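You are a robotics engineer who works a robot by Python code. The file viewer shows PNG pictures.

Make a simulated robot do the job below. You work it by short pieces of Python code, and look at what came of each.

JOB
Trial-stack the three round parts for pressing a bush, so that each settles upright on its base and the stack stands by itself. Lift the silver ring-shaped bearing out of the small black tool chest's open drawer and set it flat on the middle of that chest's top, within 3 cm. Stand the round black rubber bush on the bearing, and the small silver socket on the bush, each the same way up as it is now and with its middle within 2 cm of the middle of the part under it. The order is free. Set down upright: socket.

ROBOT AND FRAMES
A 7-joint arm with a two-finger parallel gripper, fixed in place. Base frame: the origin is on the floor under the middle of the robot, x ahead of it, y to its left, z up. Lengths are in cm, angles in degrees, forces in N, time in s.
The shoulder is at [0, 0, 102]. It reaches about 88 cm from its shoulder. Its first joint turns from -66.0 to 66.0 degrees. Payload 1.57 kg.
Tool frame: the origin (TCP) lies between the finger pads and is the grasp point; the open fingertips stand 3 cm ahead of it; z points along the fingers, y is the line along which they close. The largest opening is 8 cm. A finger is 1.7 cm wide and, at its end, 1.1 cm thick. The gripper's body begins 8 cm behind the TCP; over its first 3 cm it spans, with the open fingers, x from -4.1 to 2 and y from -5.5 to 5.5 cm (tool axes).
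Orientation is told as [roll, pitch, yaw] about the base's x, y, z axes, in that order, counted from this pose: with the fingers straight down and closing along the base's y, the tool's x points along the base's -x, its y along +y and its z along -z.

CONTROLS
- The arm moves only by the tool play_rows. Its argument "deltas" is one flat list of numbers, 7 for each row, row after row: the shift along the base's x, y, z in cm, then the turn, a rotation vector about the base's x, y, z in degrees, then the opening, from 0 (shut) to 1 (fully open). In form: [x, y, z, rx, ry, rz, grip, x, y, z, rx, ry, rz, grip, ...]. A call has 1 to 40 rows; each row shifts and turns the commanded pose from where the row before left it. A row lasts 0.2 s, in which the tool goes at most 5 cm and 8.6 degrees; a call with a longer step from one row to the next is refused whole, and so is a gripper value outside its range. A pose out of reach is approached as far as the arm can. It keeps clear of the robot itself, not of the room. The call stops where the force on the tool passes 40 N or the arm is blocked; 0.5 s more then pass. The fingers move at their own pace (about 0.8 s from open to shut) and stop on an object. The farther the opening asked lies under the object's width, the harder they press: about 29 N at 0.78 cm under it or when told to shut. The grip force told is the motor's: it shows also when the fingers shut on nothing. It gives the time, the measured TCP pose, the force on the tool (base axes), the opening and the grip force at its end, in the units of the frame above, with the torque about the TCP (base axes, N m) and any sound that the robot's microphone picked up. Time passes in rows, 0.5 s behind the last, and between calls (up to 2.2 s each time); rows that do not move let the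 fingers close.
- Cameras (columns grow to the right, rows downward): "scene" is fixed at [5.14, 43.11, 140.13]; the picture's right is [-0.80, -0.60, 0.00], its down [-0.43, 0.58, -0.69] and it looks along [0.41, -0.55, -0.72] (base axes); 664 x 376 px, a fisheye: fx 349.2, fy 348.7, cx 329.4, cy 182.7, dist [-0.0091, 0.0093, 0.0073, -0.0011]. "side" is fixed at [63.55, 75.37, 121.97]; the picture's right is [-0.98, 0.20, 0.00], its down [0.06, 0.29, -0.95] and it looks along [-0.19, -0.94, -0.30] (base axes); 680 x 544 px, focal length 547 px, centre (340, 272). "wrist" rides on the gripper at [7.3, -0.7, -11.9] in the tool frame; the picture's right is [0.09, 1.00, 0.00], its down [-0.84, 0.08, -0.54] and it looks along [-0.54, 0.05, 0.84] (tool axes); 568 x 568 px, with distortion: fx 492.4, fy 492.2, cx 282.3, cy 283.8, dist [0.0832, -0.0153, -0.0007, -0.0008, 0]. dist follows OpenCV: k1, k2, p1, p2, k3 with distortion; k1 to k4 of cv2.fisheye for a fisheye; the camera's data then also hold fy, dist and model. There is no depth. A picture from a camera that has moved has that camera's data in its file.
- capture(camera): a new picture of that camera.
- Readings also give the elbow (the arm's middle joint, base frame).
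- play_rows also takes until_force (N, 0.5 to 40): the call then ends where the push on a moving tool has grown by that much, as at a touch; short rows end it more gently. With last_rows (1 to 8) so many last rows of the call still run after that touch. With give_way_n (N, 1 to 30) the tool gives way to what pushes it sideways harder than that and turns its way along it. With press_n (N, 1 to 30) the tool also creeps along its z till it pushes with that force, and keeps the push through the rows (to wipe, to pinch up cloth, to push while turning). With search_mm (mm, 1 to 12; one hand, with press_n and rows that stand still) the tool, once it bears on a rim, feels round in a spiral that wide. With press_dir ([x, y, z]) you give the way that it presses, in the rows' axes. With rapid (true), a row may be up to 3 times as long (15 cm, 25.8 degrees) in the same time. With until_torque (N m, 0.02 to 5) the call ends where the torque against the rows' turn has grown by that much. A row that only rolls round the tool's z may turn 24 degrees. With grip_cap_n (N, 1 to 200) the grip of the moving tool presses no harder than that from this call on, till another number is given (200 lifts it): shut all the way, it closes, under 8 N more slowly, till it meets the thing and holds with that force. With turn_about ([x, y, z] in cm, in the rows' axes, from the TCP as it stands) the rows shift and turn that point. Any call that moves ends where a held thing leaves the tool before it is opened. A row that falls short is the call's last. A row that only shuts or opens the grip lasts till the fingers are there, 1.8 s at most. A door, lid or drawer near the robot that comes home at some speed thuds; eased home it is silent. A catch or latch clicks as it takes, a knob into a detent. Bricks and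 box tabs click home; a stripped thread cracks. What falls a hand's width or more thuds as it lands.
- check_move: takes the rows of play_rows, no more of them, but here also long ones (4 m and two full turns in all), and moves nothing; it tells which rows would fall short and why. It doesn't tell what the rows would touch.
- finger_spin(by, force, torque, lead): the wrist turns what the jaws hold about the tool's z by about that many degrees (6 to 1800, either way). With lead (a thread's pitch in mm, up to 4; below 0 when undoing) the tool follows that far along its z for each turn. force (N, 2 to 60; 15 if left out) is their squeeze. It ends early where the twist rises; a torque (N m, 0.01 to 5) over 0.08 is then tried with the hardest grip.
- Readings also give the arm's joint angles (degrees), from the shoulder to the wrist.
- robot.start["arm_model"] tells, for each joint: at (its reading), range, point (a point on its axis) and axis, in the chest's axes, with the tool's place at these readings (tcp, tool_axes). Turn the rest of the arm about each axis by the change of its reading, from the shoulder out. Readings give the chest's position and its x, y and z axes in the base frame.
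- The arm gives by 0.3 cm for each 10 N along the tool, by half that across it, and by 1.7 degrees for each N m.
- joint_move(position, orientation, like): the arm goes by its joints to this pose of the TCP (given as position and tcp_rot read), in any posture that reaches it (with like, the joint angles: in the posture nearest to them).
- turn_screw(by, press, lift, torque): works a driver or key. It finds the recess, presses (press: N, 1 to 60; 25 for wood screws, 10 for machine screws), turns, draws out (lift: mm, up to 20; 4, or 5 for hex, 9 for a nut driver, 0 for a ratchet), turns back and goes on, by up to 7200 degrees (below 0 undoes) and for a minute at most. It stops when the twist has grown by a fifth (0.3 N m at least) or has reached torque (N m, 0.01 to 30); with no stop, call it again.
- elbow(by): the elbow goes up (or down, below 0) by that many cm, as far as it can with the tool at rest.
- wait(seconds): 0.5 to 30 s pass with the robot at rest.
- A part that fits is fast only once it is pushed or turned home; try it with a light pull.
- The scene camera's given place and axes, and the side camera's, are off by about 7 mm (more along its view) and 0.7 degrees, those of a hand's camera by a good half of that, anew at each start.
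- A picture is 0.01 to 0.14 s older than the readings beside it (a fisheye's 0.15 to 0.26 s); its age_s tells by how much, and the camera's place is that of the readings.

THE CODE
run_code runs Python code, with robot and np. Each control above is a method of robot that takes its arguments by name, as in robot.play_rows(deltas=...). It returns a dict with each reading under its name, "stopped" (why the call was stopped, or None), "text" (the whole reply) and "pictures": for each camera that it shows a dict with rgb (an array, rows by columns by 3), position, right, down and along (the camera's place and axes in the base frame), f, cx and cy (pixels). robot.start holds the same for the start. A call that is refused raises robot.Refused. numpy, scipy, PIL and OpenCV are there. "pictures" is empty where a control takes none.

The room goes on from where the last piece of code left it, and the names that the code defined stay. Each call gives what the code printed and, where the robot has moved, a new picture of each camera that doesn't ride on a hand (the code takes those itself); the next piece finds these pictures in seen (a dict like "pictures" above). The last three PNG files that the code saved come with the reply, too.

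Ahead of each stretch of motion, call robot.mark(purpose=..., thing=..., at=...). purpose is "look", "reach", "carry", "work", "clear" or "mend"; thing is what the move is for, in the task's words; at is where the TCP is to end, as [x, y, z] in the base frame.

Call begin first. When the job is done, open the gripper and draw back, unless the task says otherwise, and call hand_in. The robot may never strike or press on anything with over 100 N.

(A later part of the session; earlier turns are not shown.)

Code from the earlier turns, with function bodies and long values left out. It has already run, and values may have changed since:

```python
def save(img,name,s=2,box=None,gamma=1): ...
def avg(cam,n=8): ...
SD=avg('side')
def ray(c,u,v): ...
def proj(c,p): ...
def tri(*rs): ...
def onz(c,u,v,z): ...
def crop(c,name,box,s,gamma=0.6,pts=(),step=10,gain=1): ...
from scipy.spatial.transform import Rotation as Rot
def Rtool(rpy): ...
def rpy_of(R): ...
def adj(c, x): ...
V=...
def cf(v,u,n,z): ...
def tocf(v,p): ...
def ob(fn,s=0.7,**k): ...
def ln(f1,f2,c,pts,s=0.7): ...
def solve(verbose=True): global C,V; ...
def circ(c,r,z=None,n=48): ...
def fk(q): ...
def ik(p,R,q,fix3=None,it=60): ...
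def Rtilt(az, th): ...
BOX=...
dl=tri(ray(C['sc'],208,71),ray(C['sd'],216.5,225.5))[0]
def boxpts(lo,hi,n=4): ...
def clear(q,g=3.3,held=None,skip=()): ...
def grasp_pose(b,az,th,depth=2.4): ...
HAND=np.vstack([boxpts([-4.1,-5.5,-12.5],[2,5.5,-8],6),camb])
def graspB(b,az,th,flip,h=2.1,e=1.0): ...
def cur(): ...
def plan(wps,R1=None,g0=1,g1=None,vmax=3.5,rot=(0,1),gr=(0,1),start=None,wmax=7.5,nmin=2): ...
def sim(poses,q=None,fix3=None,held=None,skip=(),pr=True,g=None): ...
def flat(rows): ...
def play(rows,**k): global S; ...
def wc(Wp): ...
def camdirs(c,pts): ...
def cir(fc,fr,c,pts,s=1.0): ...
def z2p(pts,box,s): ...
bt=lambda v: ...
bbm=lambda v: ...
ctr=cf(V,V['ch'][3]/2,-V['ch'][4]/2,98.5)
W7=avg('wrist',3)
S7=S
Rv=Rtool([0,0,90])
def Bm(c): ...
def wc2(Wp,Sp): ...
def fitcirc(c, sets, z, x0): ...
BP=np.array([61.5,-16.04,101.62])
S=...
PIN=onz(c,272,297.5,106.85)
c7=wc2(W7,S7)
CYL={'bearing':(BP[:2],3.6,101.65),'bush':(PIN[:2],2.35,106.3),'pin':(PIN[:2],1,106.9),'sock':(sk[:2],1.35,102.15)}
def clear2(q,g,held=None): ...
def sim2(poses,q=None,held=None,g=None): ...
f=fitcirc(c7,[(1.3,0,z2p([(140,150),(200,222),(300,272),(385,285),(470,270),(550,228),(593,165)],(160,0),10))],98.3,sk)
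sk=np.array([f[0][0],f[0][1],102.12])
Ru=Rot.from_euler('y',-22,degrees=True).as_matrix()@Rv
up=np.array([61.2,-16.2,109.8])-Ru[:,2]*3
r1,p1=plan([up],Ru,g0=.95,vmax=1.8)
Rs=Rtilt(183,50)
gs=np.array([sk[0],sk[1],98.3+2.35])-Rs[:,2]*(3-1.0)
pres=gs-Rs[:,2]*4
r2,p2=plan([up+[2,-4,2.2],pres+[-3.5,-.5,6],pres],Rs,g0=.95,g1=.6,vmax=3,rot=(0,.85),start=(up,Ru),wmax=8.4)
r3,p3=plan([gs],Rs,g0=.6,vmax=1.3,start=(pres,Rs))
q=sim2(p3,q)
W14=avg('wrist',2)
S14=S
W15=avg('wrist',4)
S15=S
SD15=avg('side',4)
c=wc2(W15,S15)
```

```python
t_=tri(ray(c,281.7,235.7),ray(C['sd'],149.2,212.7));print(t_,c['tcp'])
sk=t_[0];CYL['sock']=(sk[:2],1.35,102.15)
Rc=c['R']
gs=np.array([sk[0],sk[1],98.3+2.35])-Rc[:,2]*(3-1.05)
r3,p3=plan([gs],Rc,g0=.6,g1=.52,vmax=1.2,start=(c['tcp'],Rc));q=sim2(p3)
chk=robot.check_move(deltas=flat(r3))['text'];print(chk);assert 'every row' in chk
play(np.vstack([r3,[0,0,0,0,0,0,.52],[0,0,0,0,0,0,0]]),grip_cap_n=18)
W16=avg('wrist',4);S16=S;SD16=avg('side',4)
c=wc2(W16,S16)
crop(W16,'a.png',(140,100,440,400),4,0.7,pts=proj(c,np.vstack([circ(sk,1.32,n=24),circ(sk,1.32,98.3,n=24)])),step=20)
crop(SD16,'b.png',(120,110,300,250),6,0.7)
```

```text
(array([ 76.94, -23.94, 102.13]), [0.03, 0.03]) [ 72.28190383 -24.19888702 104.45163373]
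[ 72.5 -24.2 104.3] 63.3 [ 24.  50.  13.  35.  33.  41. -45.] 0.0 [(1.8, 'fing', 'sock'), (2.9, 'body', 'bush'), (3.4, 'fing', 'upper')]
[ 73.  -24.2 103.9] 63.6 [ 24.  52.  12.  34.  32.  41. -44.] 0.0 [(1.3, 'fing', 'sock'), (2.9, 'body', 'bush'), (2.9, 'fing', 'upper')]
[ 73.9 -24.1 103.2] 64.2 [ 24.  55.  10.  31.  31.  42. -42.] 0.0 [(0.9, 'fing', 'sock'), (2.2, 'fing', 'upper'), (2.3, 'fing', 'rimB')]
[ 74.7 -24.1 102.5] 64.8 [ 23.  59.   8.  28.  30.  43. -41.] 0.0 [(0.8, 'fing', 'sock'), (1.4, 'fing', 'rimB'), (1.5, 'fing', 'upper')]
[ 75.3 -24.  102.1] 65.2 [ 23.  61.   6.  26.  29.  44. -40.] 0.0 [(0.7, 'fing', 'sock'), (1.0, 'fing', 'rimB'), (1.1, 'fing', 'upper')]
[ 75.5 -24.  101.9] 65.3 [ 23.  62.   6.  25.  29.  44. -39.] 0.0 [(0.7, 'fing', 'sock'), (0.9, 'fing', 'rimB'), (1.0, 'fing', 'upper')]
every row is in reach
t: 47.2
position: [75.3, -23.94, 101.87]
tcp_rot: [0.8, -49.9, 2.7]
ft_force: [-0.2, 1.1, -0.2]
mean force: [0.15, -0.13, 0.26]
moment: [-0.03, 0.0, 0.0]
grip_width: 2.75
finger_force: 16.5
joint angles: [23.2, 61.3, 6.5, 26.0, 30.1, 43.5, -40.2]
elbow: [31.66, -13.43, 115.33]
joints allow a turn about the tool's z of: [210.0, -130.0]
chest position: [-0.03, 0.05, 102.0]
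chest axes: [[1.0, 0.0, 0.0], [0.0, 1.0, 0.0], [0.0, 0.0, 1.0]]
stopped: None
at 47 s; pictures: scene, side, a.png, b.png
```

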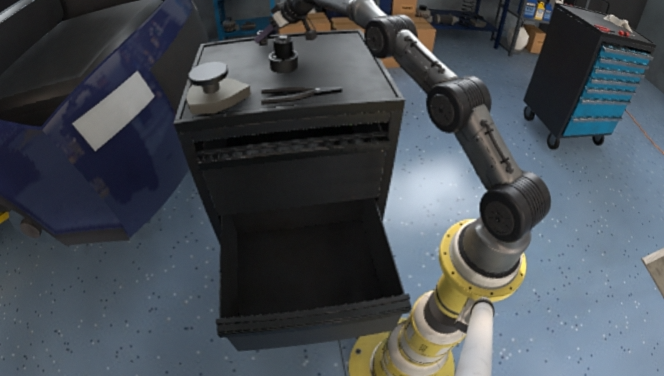

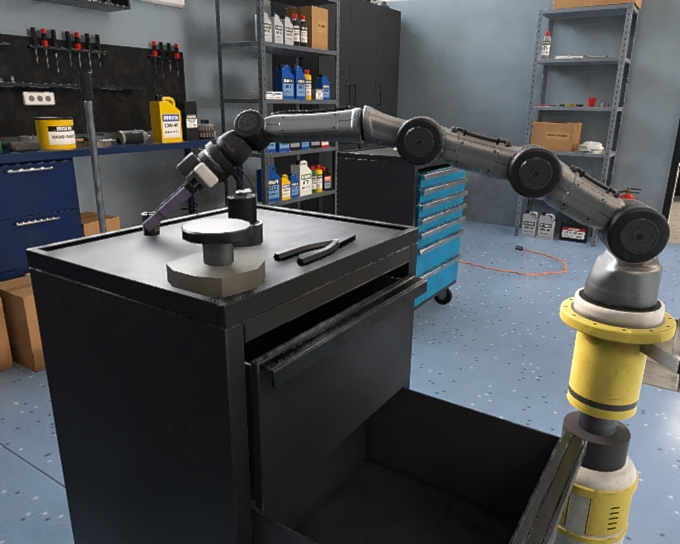

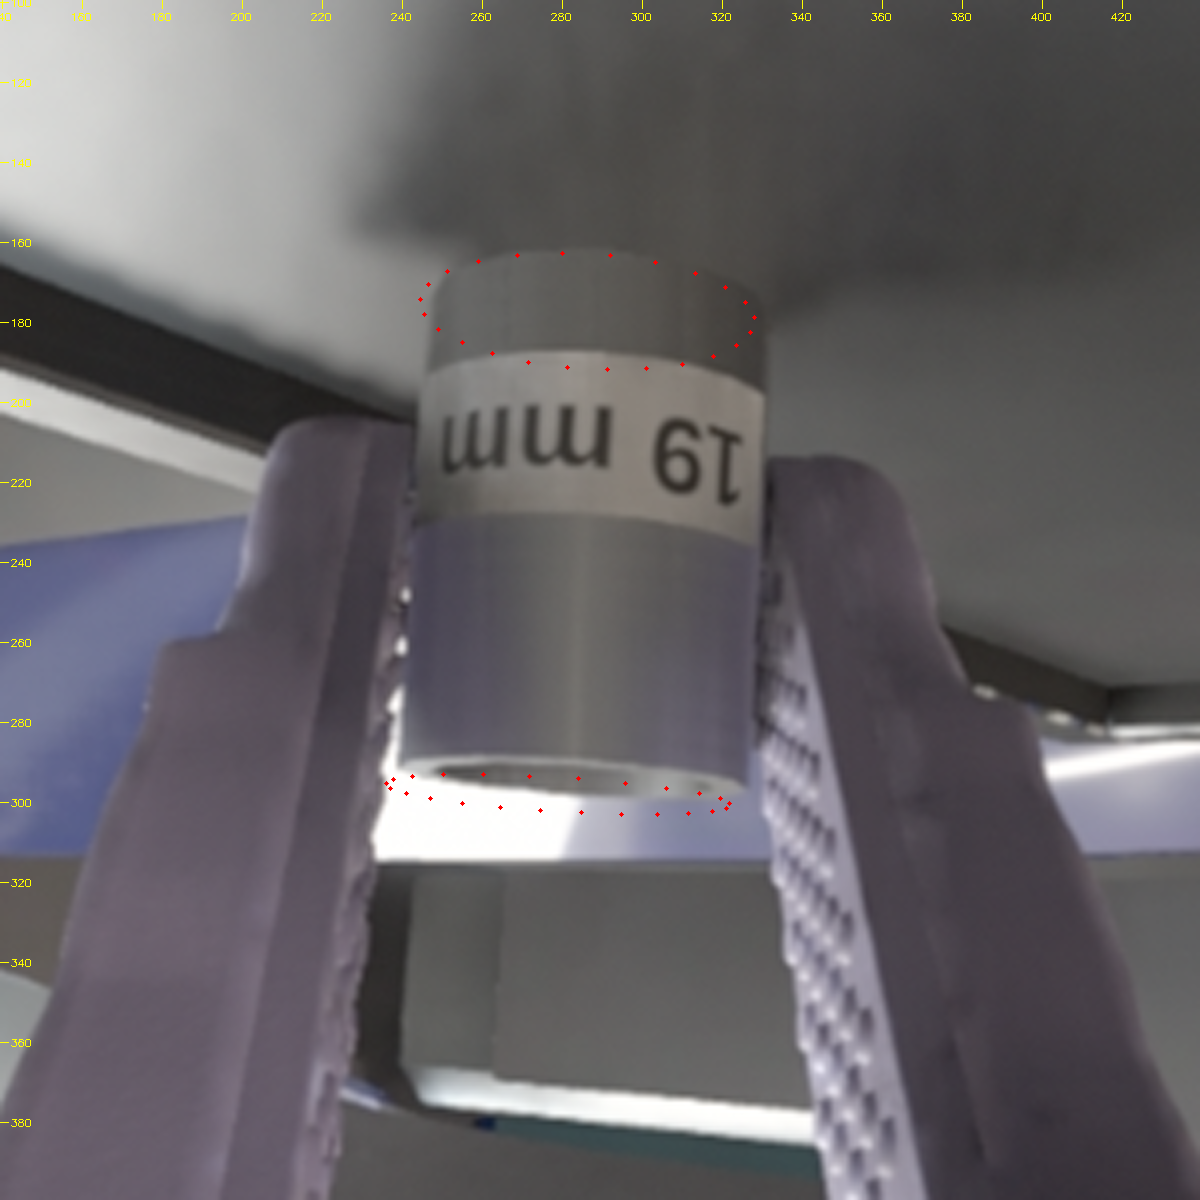

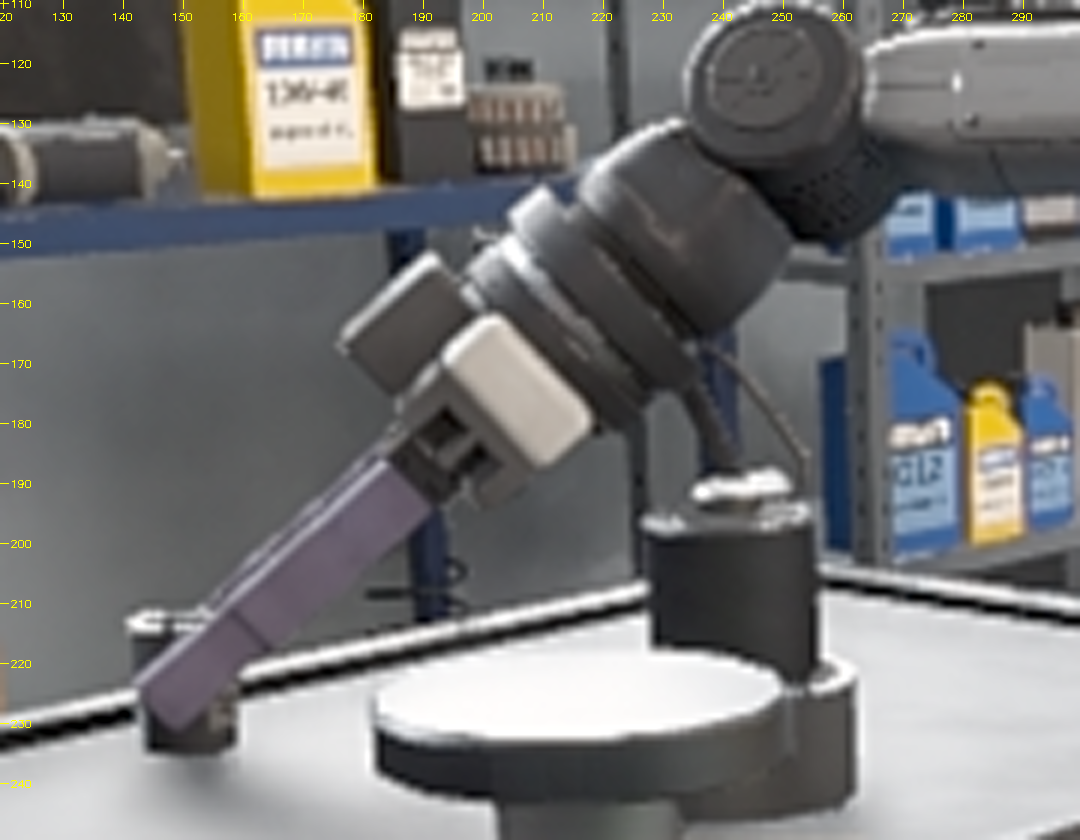

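```python
sb=c['R'].T@(np.array([sk[0],sk[1],98.3])-c['tcp']);print(sb,rpy_of(c['R']),c['tcp']);sb[1]=0
sax=c['R'].T@np.array([0,0,1.]);sax[1]=0
w_=c['tcp']+c['R']@sb
HS=(np.vstack([circ(w_,1.37,n=12),circ(w_,1.37,102.1,n=12)])-c['tcp'])@c['R']
Rq=Rtool([0,rpy_of(c['R'])[1],3])
PIN=np.array([61.16,-16.05,106.9])
ps_=PIN-Rq@sb;print(ps_)
p=c['tcp']
rows,poses=plan([p+[-.4,0,2.5],p+[-6,0,12.5],ps_+[.5,-.5,4.5],ps_+[0,0,1.0]],Rq,g0=0,vmax=2.8,start=(p,c['R']))
q=sim2(poses,held=HS,g=2.75)
chk=robot.check_move(deltas=flat(rows))['text'];print(chk)
mx=max(np.linalg.norm(a-b[:,2]*22.1-[0,0,102]) for a,b,_ in poses)
qq=np.array(S['joint angles']);mc=9
for a,b,_ in poses:
    qq,_e=ik(a,b,qq);mc=min([mc]+[x[0] for x in clear2(qq,2.75) if x[2] in('bush','pin','bearing')])
print(mx,mc)
if 'every row' in chk and mx<65.7 and mc>1.8:
    robot.mark(purpose='carry',thing='small silver socket',at=[float(x) for x in ps_.round(1)])
    play(rows)
    W17=avg('wrist',4);S17=S;SD17=avg('side',6);SC17=avg('scene',4)
    c=wc2(W17,S17)
    crop(W17,'a.png',(170,50,410,320),4,0.7,pts=proj(c,np.vstack([circ(PIN,.8,n=24),circ(PIN,2.3,106.1,n=24)])),step=20)
    crop(SD17,'b.png',(205,145,285,225),12,0.7,step=5)
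```

```text
[ 1.6390326  -0.11846332  3.44441955] [  0.66853375 -49.965748     2.74681859] [ 75.35423607 -23.93772513 101.77128723]
[ 59.57921522 -16.13284542 110.37054895]
[ 75.3 -23.9 102.2] 65.1 [ 23.  61.   6.  26.  30.  44. -40.] 0.0 [(-0.1, 'fing', 'sock'), (-0.1, 'held', 'sock'), (0.4, 'held', 'upper')]
[ 75.  -23.9 103.6] 65.2 [ 23.  60.   6.  26.  29.  45. -39.] 0.0 [(-0.3, 'held', 'sock'), (-0.1, 'fing', 'sock'), (1.7, 'held', 'upper')]
[ 74.1 -23.9 105.6] 64.9 [ 24.  57.   6.  28.  29.  46. -39.] 0.0 [(0.0, 'held', 'sock'), (0.9, 'fing', 'sock'), (3.8, 'held', 'upper')]
[ 72.8 -23.9 108. ] 64.5 [ 24.  53.   7.  31.  29.  46. -39.] 0.0 [(2.4, 'held', 'sock'), (3.5, 'fing', 'sock'), (5.9, 'body', 'bush')]
[ 71.5 -23.9 110.4] 64.1 [ 25.  49.   8.  34.  29.  47. -39.] 0.0 [(4.9, 'held', 'sock'), (6.2, 'fing', 'sock'), (7.7, 'body', 'pin')]
[ 69.7 -23.4 112.4] 63.2 [ 25.  43.  10.  38.  30.  47. -40.] 0.0 [(7.4, 'held', 'sock'), (8.4, 'fing', 'bush'), (8.7, 'fing', 'sock')]
[ 67.7 -22.3 113.8] 61.6 [ 25.  36.  13.  44.  31.  45. -42.] 0.0 [(7.6, 'held', 'bush'), (8.1, 'fing', 'bush'), (8.4, 'fing', 'pin')]
[ 65.5 -20.9 114.5] 59.6 [ 24.  29.  17.  51.  32.  42. -43.] 0.0 [(6.1, 'held', 'bush'), (6.6, 'held', 'pin'), (6.9, 'fing', 'bush')]
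[ 63.3 -19.2 114.6] 57.3 [ 23.  22.  20.  58.  33.  38. -45.] 0.0 [(4.9, 'held', 'pin'), (5.0, 'held', 'bush'), (5.9, 'fing', 'bush')]
[ 61.2 -17.5 114.4] 54.9 [ 23.  16.  23.  64.  35.  35. -47.] 0.0 [(4.0, 'held', 'pin'), (4.6, 'held', 'bush'), (4.9, 'fing', 'pin')]
[ 59.8 -16.4 113.2] 52.8 [ 22.  12.  26.  68.  37.  32. -50.] 0.0 [(2.8, 'held', 'pin'), (3.4, 'held', 'bush'), (3.7, 'fing', 'pin')]
[ 59.6 -16.2 111.8] 51.9 [ 22.  11.  28.  69.  40.  30. -52.] 0.0 [(1.5, 'held', 'pin'), (2.0, 'held', 'bush'), (2.4, 'fing', 'pin')]
[ 59.6 -16.1 111.4] 51.6 [ 22.  11.  29.  70.  40.  30. -53.] 0.0 [(1.1, 'held', 'pin'), (1.6, 'held', 'bush'), (1.9, 'fing', 'pin')]
every row is in reach
65.2045739615973 1.9
t: 50.2
position: [59.54, -16.14, 111.25]
tcp_rot: [0.1, -50.0, 3.0]
ft_force: [0.5, 0.4, -1.4]
moment: [0.0, 0.02, -0.01]
grip_width: 2.74
finger_force: 16.6
joint angles: [21.9, 11.2, 28.5, 69.8, 40.8, 29.7, -53.4]
elbow: [16.44, -6.35, 132.61]
joints allow a turn about the tool's z of: [230.0, -130.0]
chest position: [-0.03, 0.05, 102.0]
chest axes: [[1.0, 0.0, 0.0], [0.0, 1.0, 0.0], [0.0, 0.0, 1.0]]
stopped: None
at 50 s; pictures: scene, side, a.png, b.png
```

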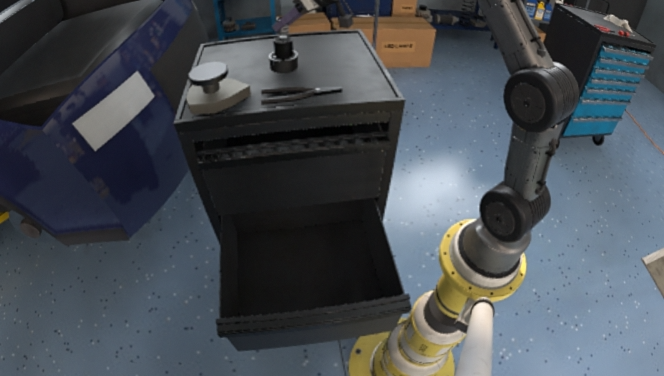

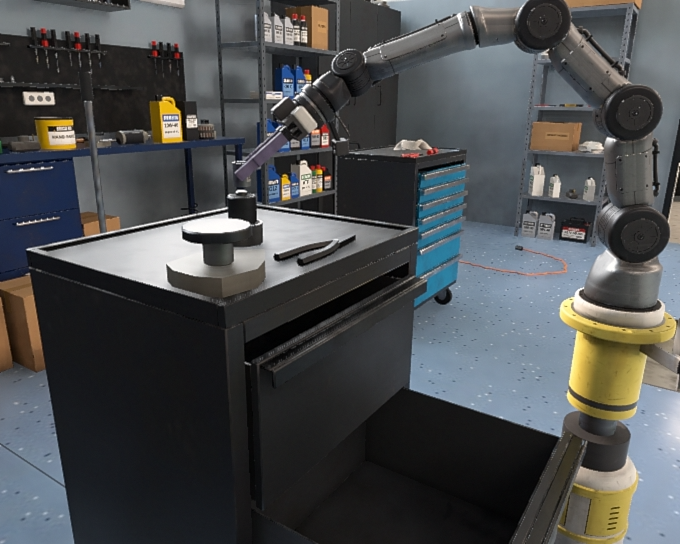

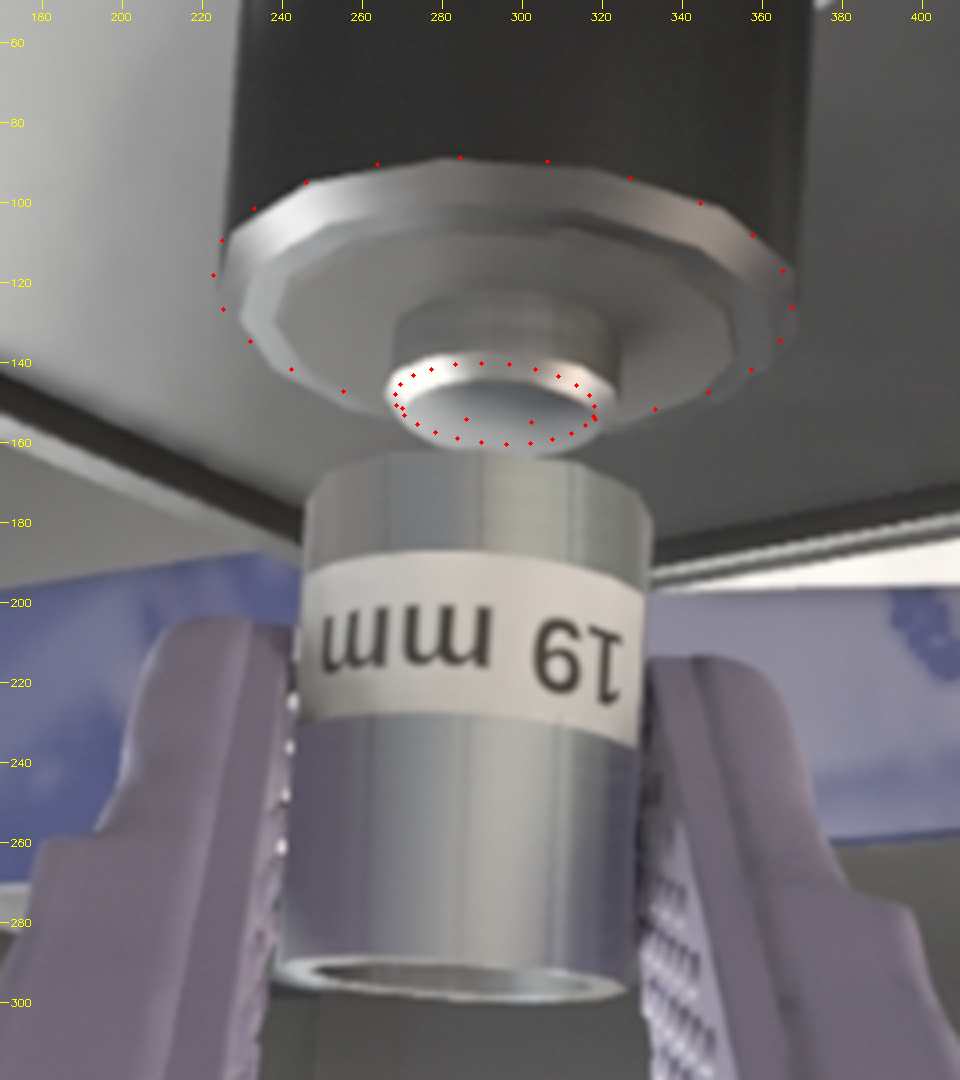

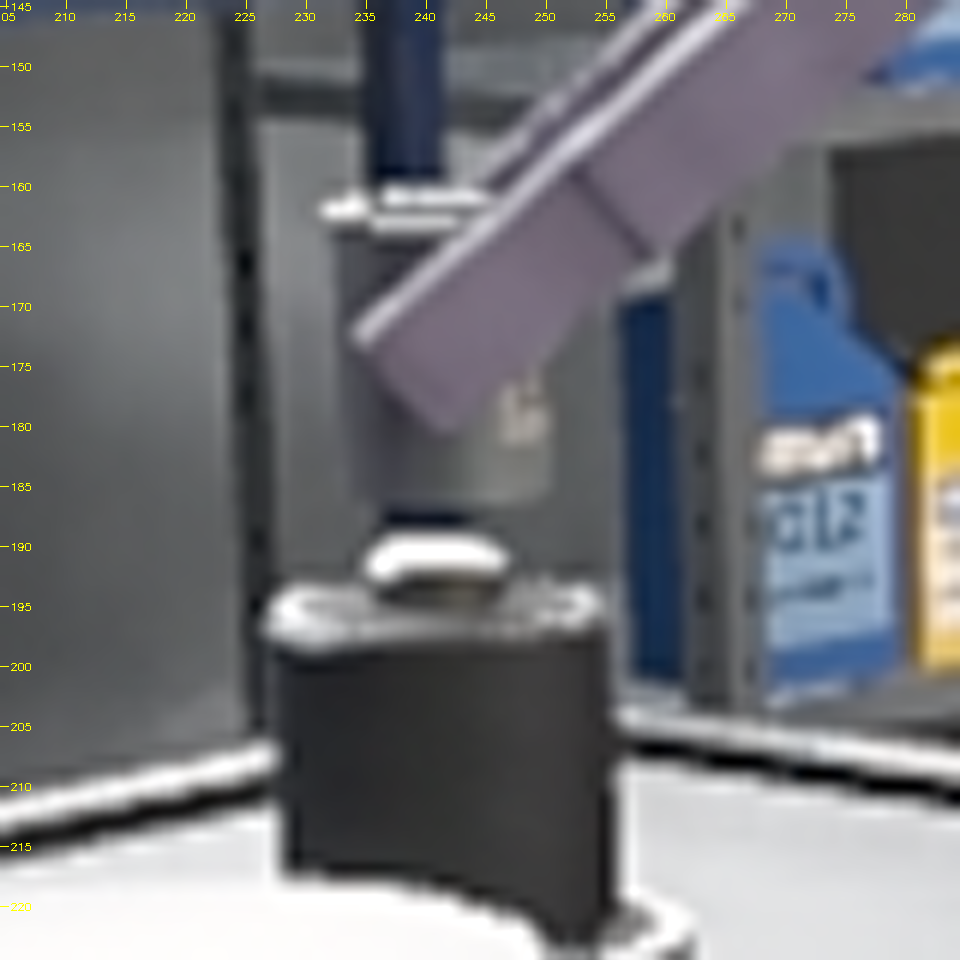

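```python
g=SD17['fl'].mean(2);g0=SD16['fl'].mean(2);gb_=SD['fl'].mean(2)
print(np.arange(225,259))
for v in(165,167,169,182,184,185,190,191,200,205):print(v,g[v,225:259].round().astype(int))
for v in(167,184):print('bg',v,gb_[v,225:259].round().astype(int))
a=tri(ray(c,289.5,177),ray(C['sd'],242.2,185.5));b=tri(ray(c,294.6,154),ray(C['sd'],240.8,190.2));t_=tri(ray(c,282.3,294.5),ray(C['sd'],240.5,161.8))
print(a,b,t_,b[0]-a[0],c['tcp']+c['R']@sb)
crop(SC17,'a.png',(255,5,315,80),14,0.6,step=5,pts=proj(C['sc'],[a[0],b[0],t_[0]]))
crop(SD17,'b.png',(215,150,270,205),16,1,gain=2,step=5,pts=proj(C['sd'],np.vstack([circ(a[0],1.35,n=16),circ(a[0],1.35,a[0][2]+3.8,n=16),circ(b[0],2.3,105,n=16)])))
```

```text
[225 226 227 228 229 230 231 232 233 234 235 236 237 238 239 240 241 242 243 244 245 246 247 248 249 250 251 252 253 254 255 256 257 258]
165 [ 18  42 100 107 106 105 103  83  53  49  44  34  27  29  30  31  72 151 172 138  96  80  81  81  79  80  78  77  75  75  74  69  56  51]
167 [  5  42 100 106 103 103 104  90  54  49  46  39  32  35  80 145 154 114  85  83  86  86  86  85  83  81  81  80  77  76  76  75  78  97]
169 [ 20  36  86 100  98  98 100  95  55  46  39  47  94 142 139 101  80  80  84  87  88  88  87  87  87  85  84  82  80  77  79  72  75  62]
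182 [26 25 36 68 65 63 63 64 62 53 45 40 36 37 42 44 47 53 63 74 82 85 90 86 86 83 62 59 62 63 64 61 30 24]
184 [28 25 34 66 63 61 62 64 66 54 47 42 40 41 44 46 48 54 63 74 84 91 90 88 87 81 62 59 60 60 61 59 31 24]
185 [27 24 32 62 63 61 62 63 65 54 47 43 41 43 46 48 50 56 64 76 87 94 94 91 88 79 61 59 59 60 62 58 31 24]
190 [ 30  14  29  55  60  61  61  62  61  58  61 126 210 247 252 251 251 251 247 224 175 108  60  58  60  60  59  56  55  55  58  62  31  24]
191 [ 30  22  29  54  62  61  61  62  60  52 112 241 255 252 251 251 251 251 251 248 241 203  94  54  56  57  56  54  51  52  56  61  31  25]
200 [40 22 40 24 14 11 11 11 13 13 16 18 19 20 21 21 23 23 25 27 29 31 33 34 34 34 32 31 28 24 38 75 50 21]
205 [ 59  24  40  27  20  19  18  18  18  19  19  21  21  22  22  23  24  25  25  28  30  31  33  34  35  34  33  31  29  26  25  65 130 138]
bg 167 [  5  41 100 106 102 101 100 100 102 105  75  27  14  21  38  37  32  42  86  83  81  82  82  88  91  92  94  95  96  96  96  96 100 103]
bg 184 [29 24 33 65 63 62 61 60 61 63 66 38 19 20 22 32 31 31 46 60 58 58 59 59 59 60 60 60 60 60 62 60 31 24]
(array([ 60.95, -16.13, 107.81]), [0.03, 0.03]) (array([ 61.19, -16.  , 107.01]), [0.02, 0.02]) (array([ 61.05, -16.11, 111.58]), [0.03, 0.03]) [ 0.24  0.13 -0.8 ] [ 61.11089221 -16.09747851 107.84454067]
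at 50 s; pictures: a.png, b.png
```

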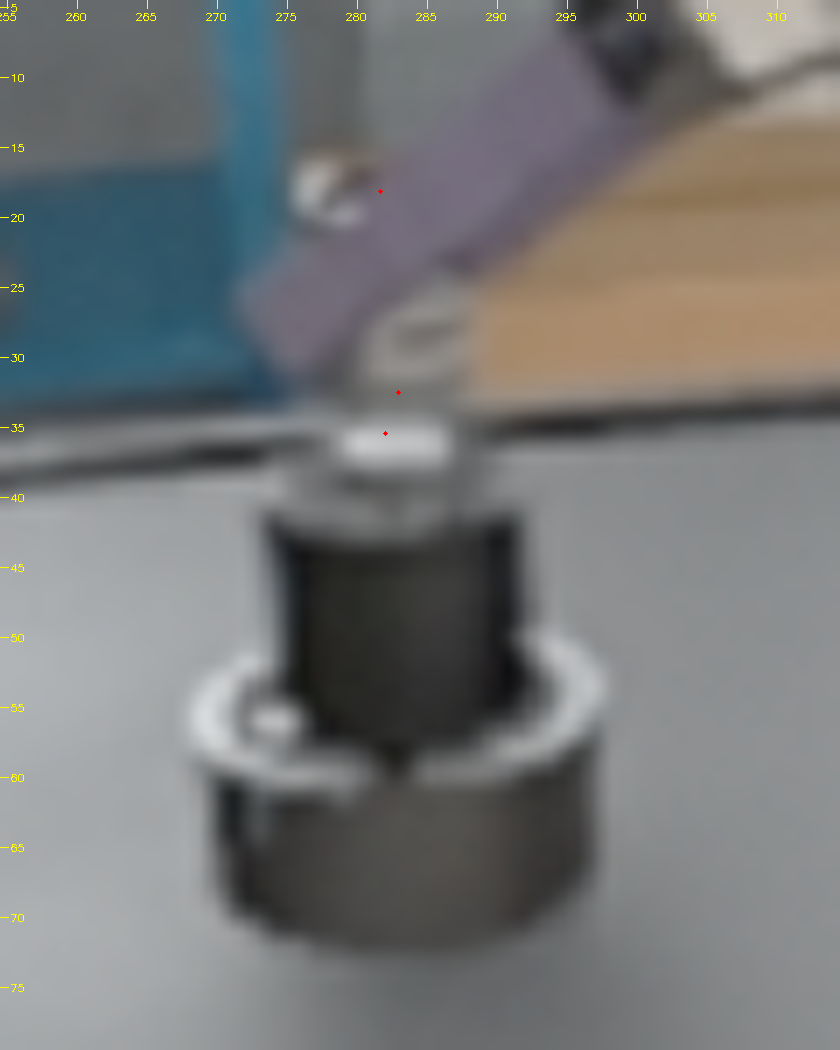

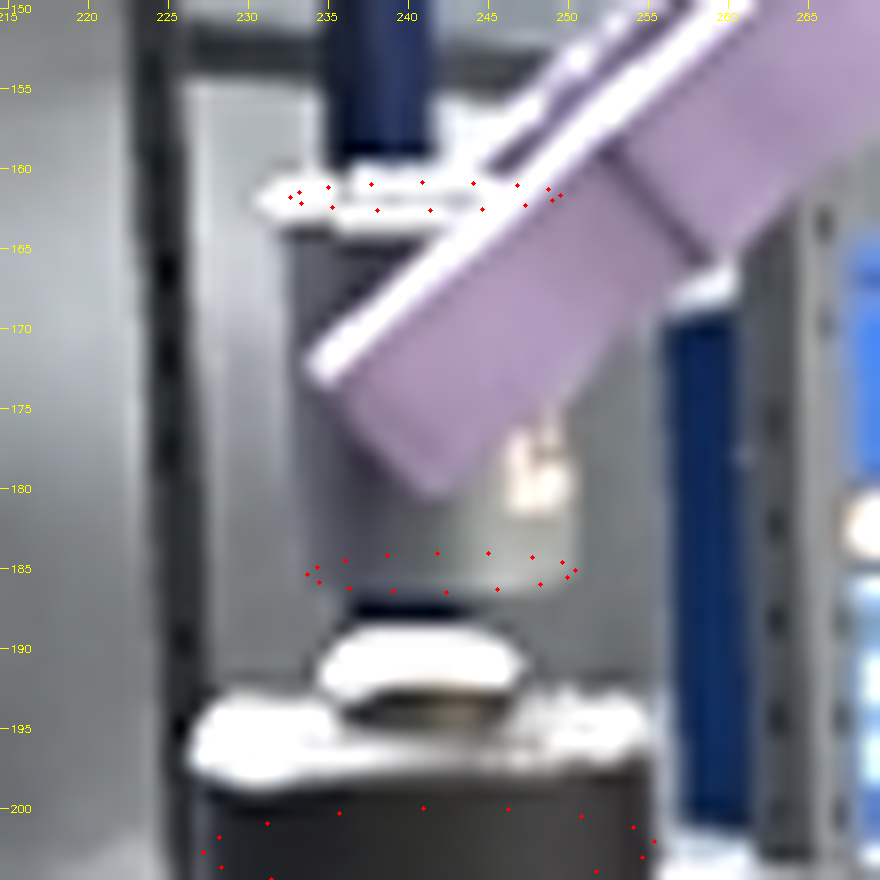

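```python
rows=[[.105,.06,-.18,0,0,0,0]]*2+[[0,0,-.07,0,0,0,0]]*12
play(rows,until_force=2.0)
W18=avg('wrist',4);S18=S;SD18=avg('side',6)
c=wc2(W18,S18)
crop(W18,'a.png',(170,50,410,320),4,0.7,step=20)
crop(SD18,'b.png',(215,150,270,205),16,1,gain=2,step=5)
```

```text
t: 53.5
position: [59.93, -16.12, 110.28]
tcp_rot: [0.0, -50.0, 3.0]
ft_force: [-0.6, -0.3, -1.3]
moment: [-0.02, 0.0, 0.02]
grip_width: 2.74
finger_force: 16.9
joint angles: [21.6, 11.7, 29.5, 69.6, 42.0, 28.5, -54.8]
elbow: [16.49, -6.49, 132.12]
joints allow a turn about the tool's z of: [230.0, -130.0]
chest position: [-0.03, 0.05, 102.0]
chest axes: [[1.0, 0.0, 0.0], [0.0, 1.0, 0.0], [0.0, 0.0, 1.0]]
stopped: None
at 54 s; pictures: scene, side, a.png, b.png
```

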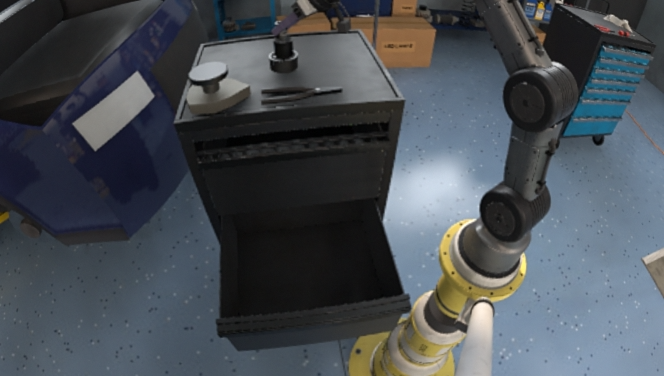

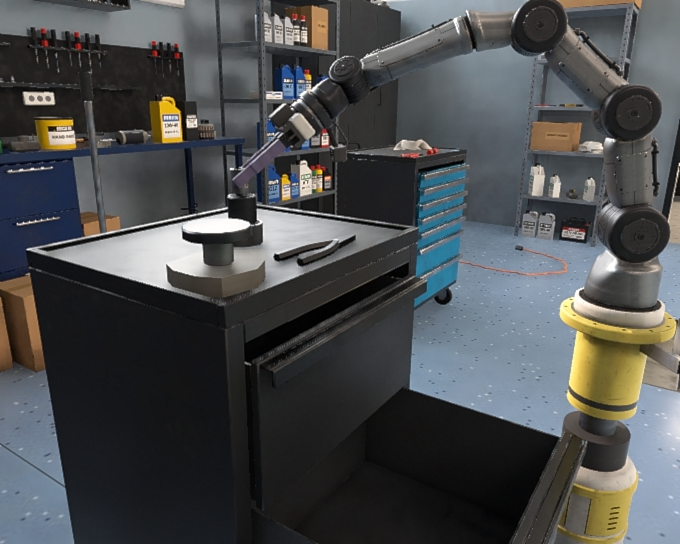

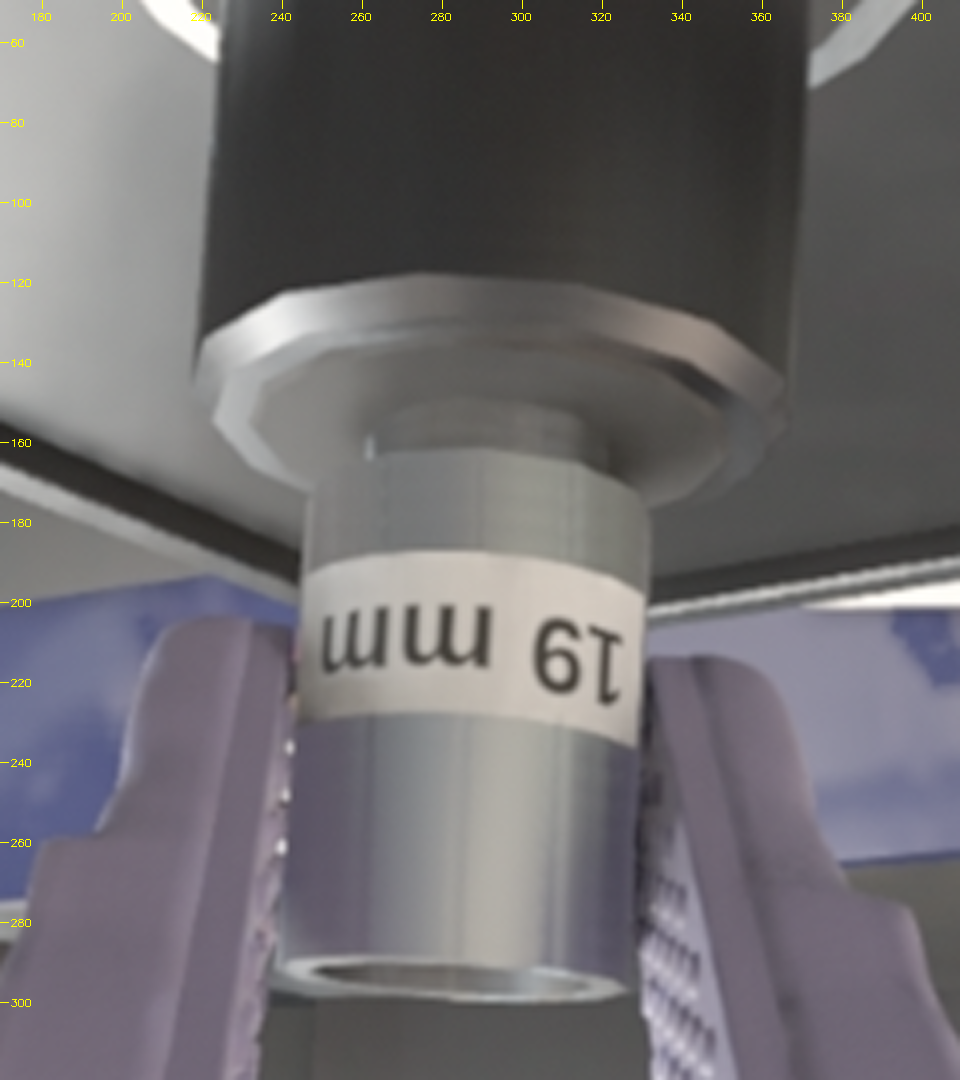

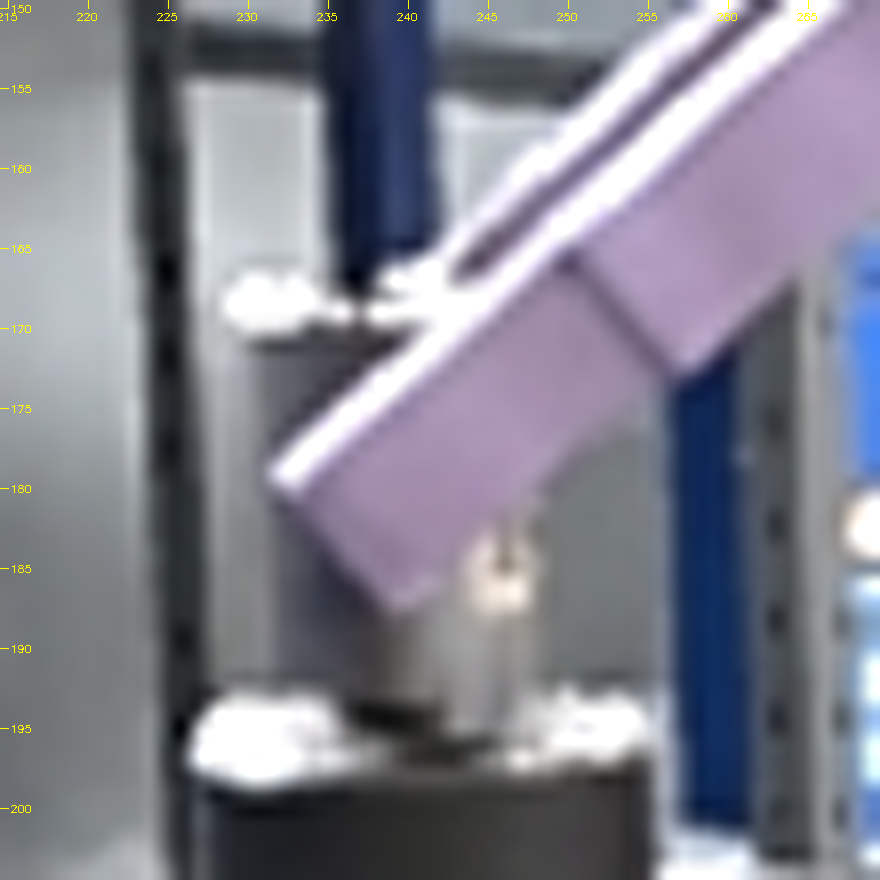

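```python
rows=[[-.03,0.01,-.08,0,0,0,0]]*2+[[0,0,-.07,0,0,0,0]]*9
play(rows,until_force=2.5)
W19=avg('wrist',4);S19=S;SD19=avg('side',6)
c=wc2(W19,S19)
crop(W19,'a.png',(170,50,410,320),4,0.7,step=20)
crop(SD19,'b.png',(215,150,270,205),16,1,gain=2,step=5)
```

```text
t: 56.2
position: [59.75, -16.07, 109.78]
tcp_rot: [0.1, -50.0, 3.0]
ft_force: [0.1, 1.2, 0.4]
moment: [0.01, 0.01, 0.02]
grip_width: 2.74
finger_force: 16.4
joint angles: [21.6, 11.4, 30.4, 69.8, 43.1, 27.9, -56.0]
elbow: [16.71, -6.47, 132.16]
joints allow a turn about the tool's z of: [230.0, -130.0]
chest position: [-0.03, 0.05, 102.0]
chest axes: [[1.0, 0.0, 0.0], [0.0, 1.0, 0.0], [0.0, 0.0, 1.0]]
stopped in row 11: the force on the tool changed by as much as was asked; the commanded pose now lies on the row's line, as far along as the tool got
stopped: stopped in row 11: the force on the tool changed by as much as was asked; the commanded pose now lies on the row's line, as far along as the tool got
at 56 s; pictures: scene, side, a.png, b.png
```

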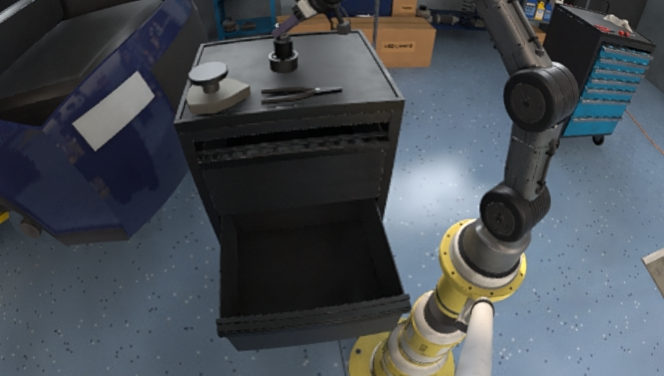

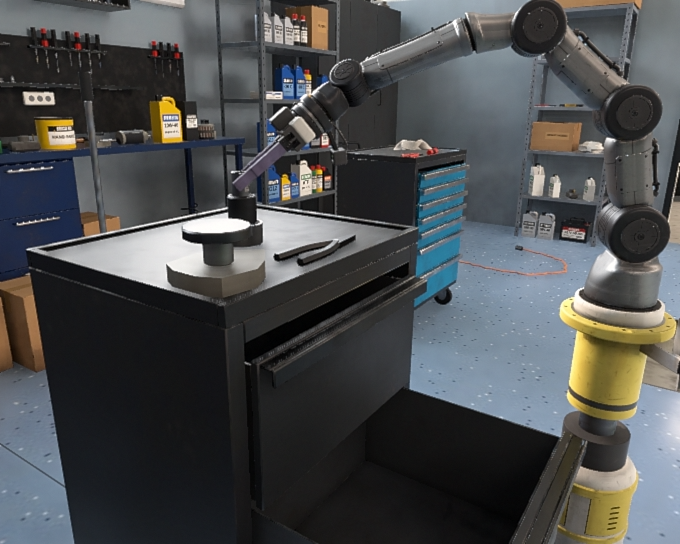

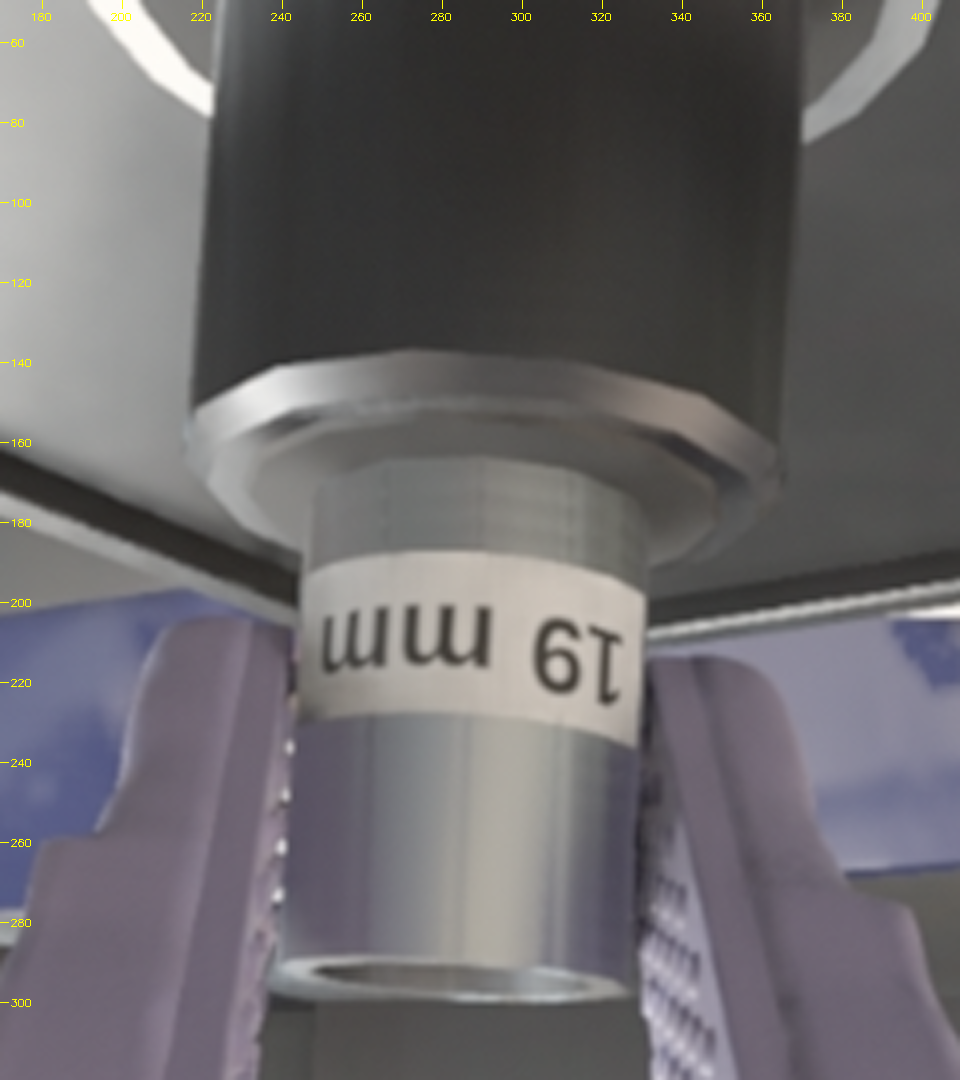

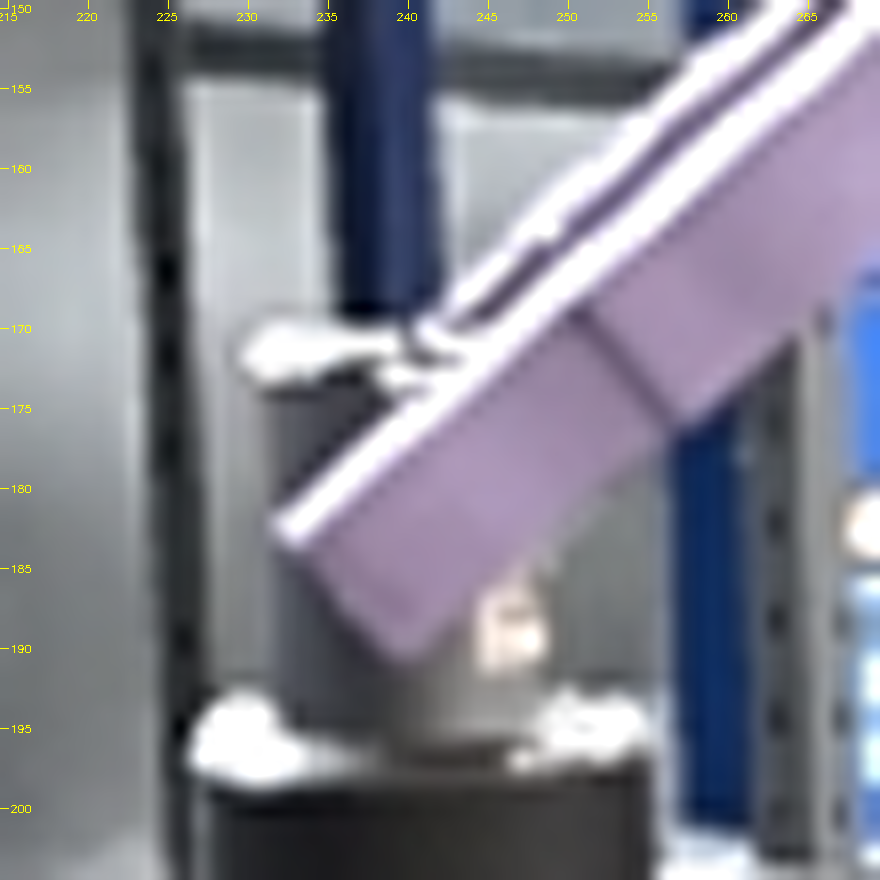

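```python
p,R=cur()
end=p-R[:,2]*15+[0,0,1.5]
rows,poses=plan([end],None,g0=.65,g1=1,vmax=3)
rows=np.vstack([[0,0,0,0,0,0,.65],rows])
chk=robot.check_move(deltas=flat(rows))['text'];print(chk);assert 'every row' in chk
robot.mark(purpose='clear',thing='small silver socket',at=[float(x) for x in end.round(1)])
play(rows)
W20=avg('wrist',4);S20=S;SD20=avg('side',6);SC20=avg('scene',6)
c=wc2(W20,S20)
crop(W20,'a.png',(150,0,450,260),4,0.7,step=20)
crop(SD20,'b.png',(120,140,380,310),5,.7,step=10)
crop(SC20,'c.png',(165,5,415,135),5,0.7,pts=proj(C['sc'],np.vstack([[ctr],V['pivot'],dl])))
print('bearing to middle',np.linalg.norm(BP[:2]-ctr[:2]),'bush to bearing',np.linalg.norm(PIN[:2]-BP[:2]))
```

```text
every row is in reach
t: 58.8
position: [48.17, -16.57, 121.04]
tcp_rot: [-0.3, -50.1, 3.1]
ft_force: [-0.4, 0.5, -0.3]
moment: [0.02, -0.02, 0.03]
grip_width: 7.95
finger_force: 0.1
joint angles: [29.0, -6.4, 25.5, 79.9, 37.3, 41.8, -51.5]
elbow: [5.96, -3.28, 137.03]
joints allow a turn about the tool's z of: [220.0, -120.0]
chest position: [-0.03, 0.05, 102.0]
chest axes: [[1.0, 0.0, 0.0], [0.0, 1.0, 0.0], [0.0, 0.0, 1.0]]
stopped: None
bearing to middle 0.23807996766975348 bush to bearing 0.3401470270339024
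at 59 s; pictures: scene, side, a.png, b.png, c.png
```

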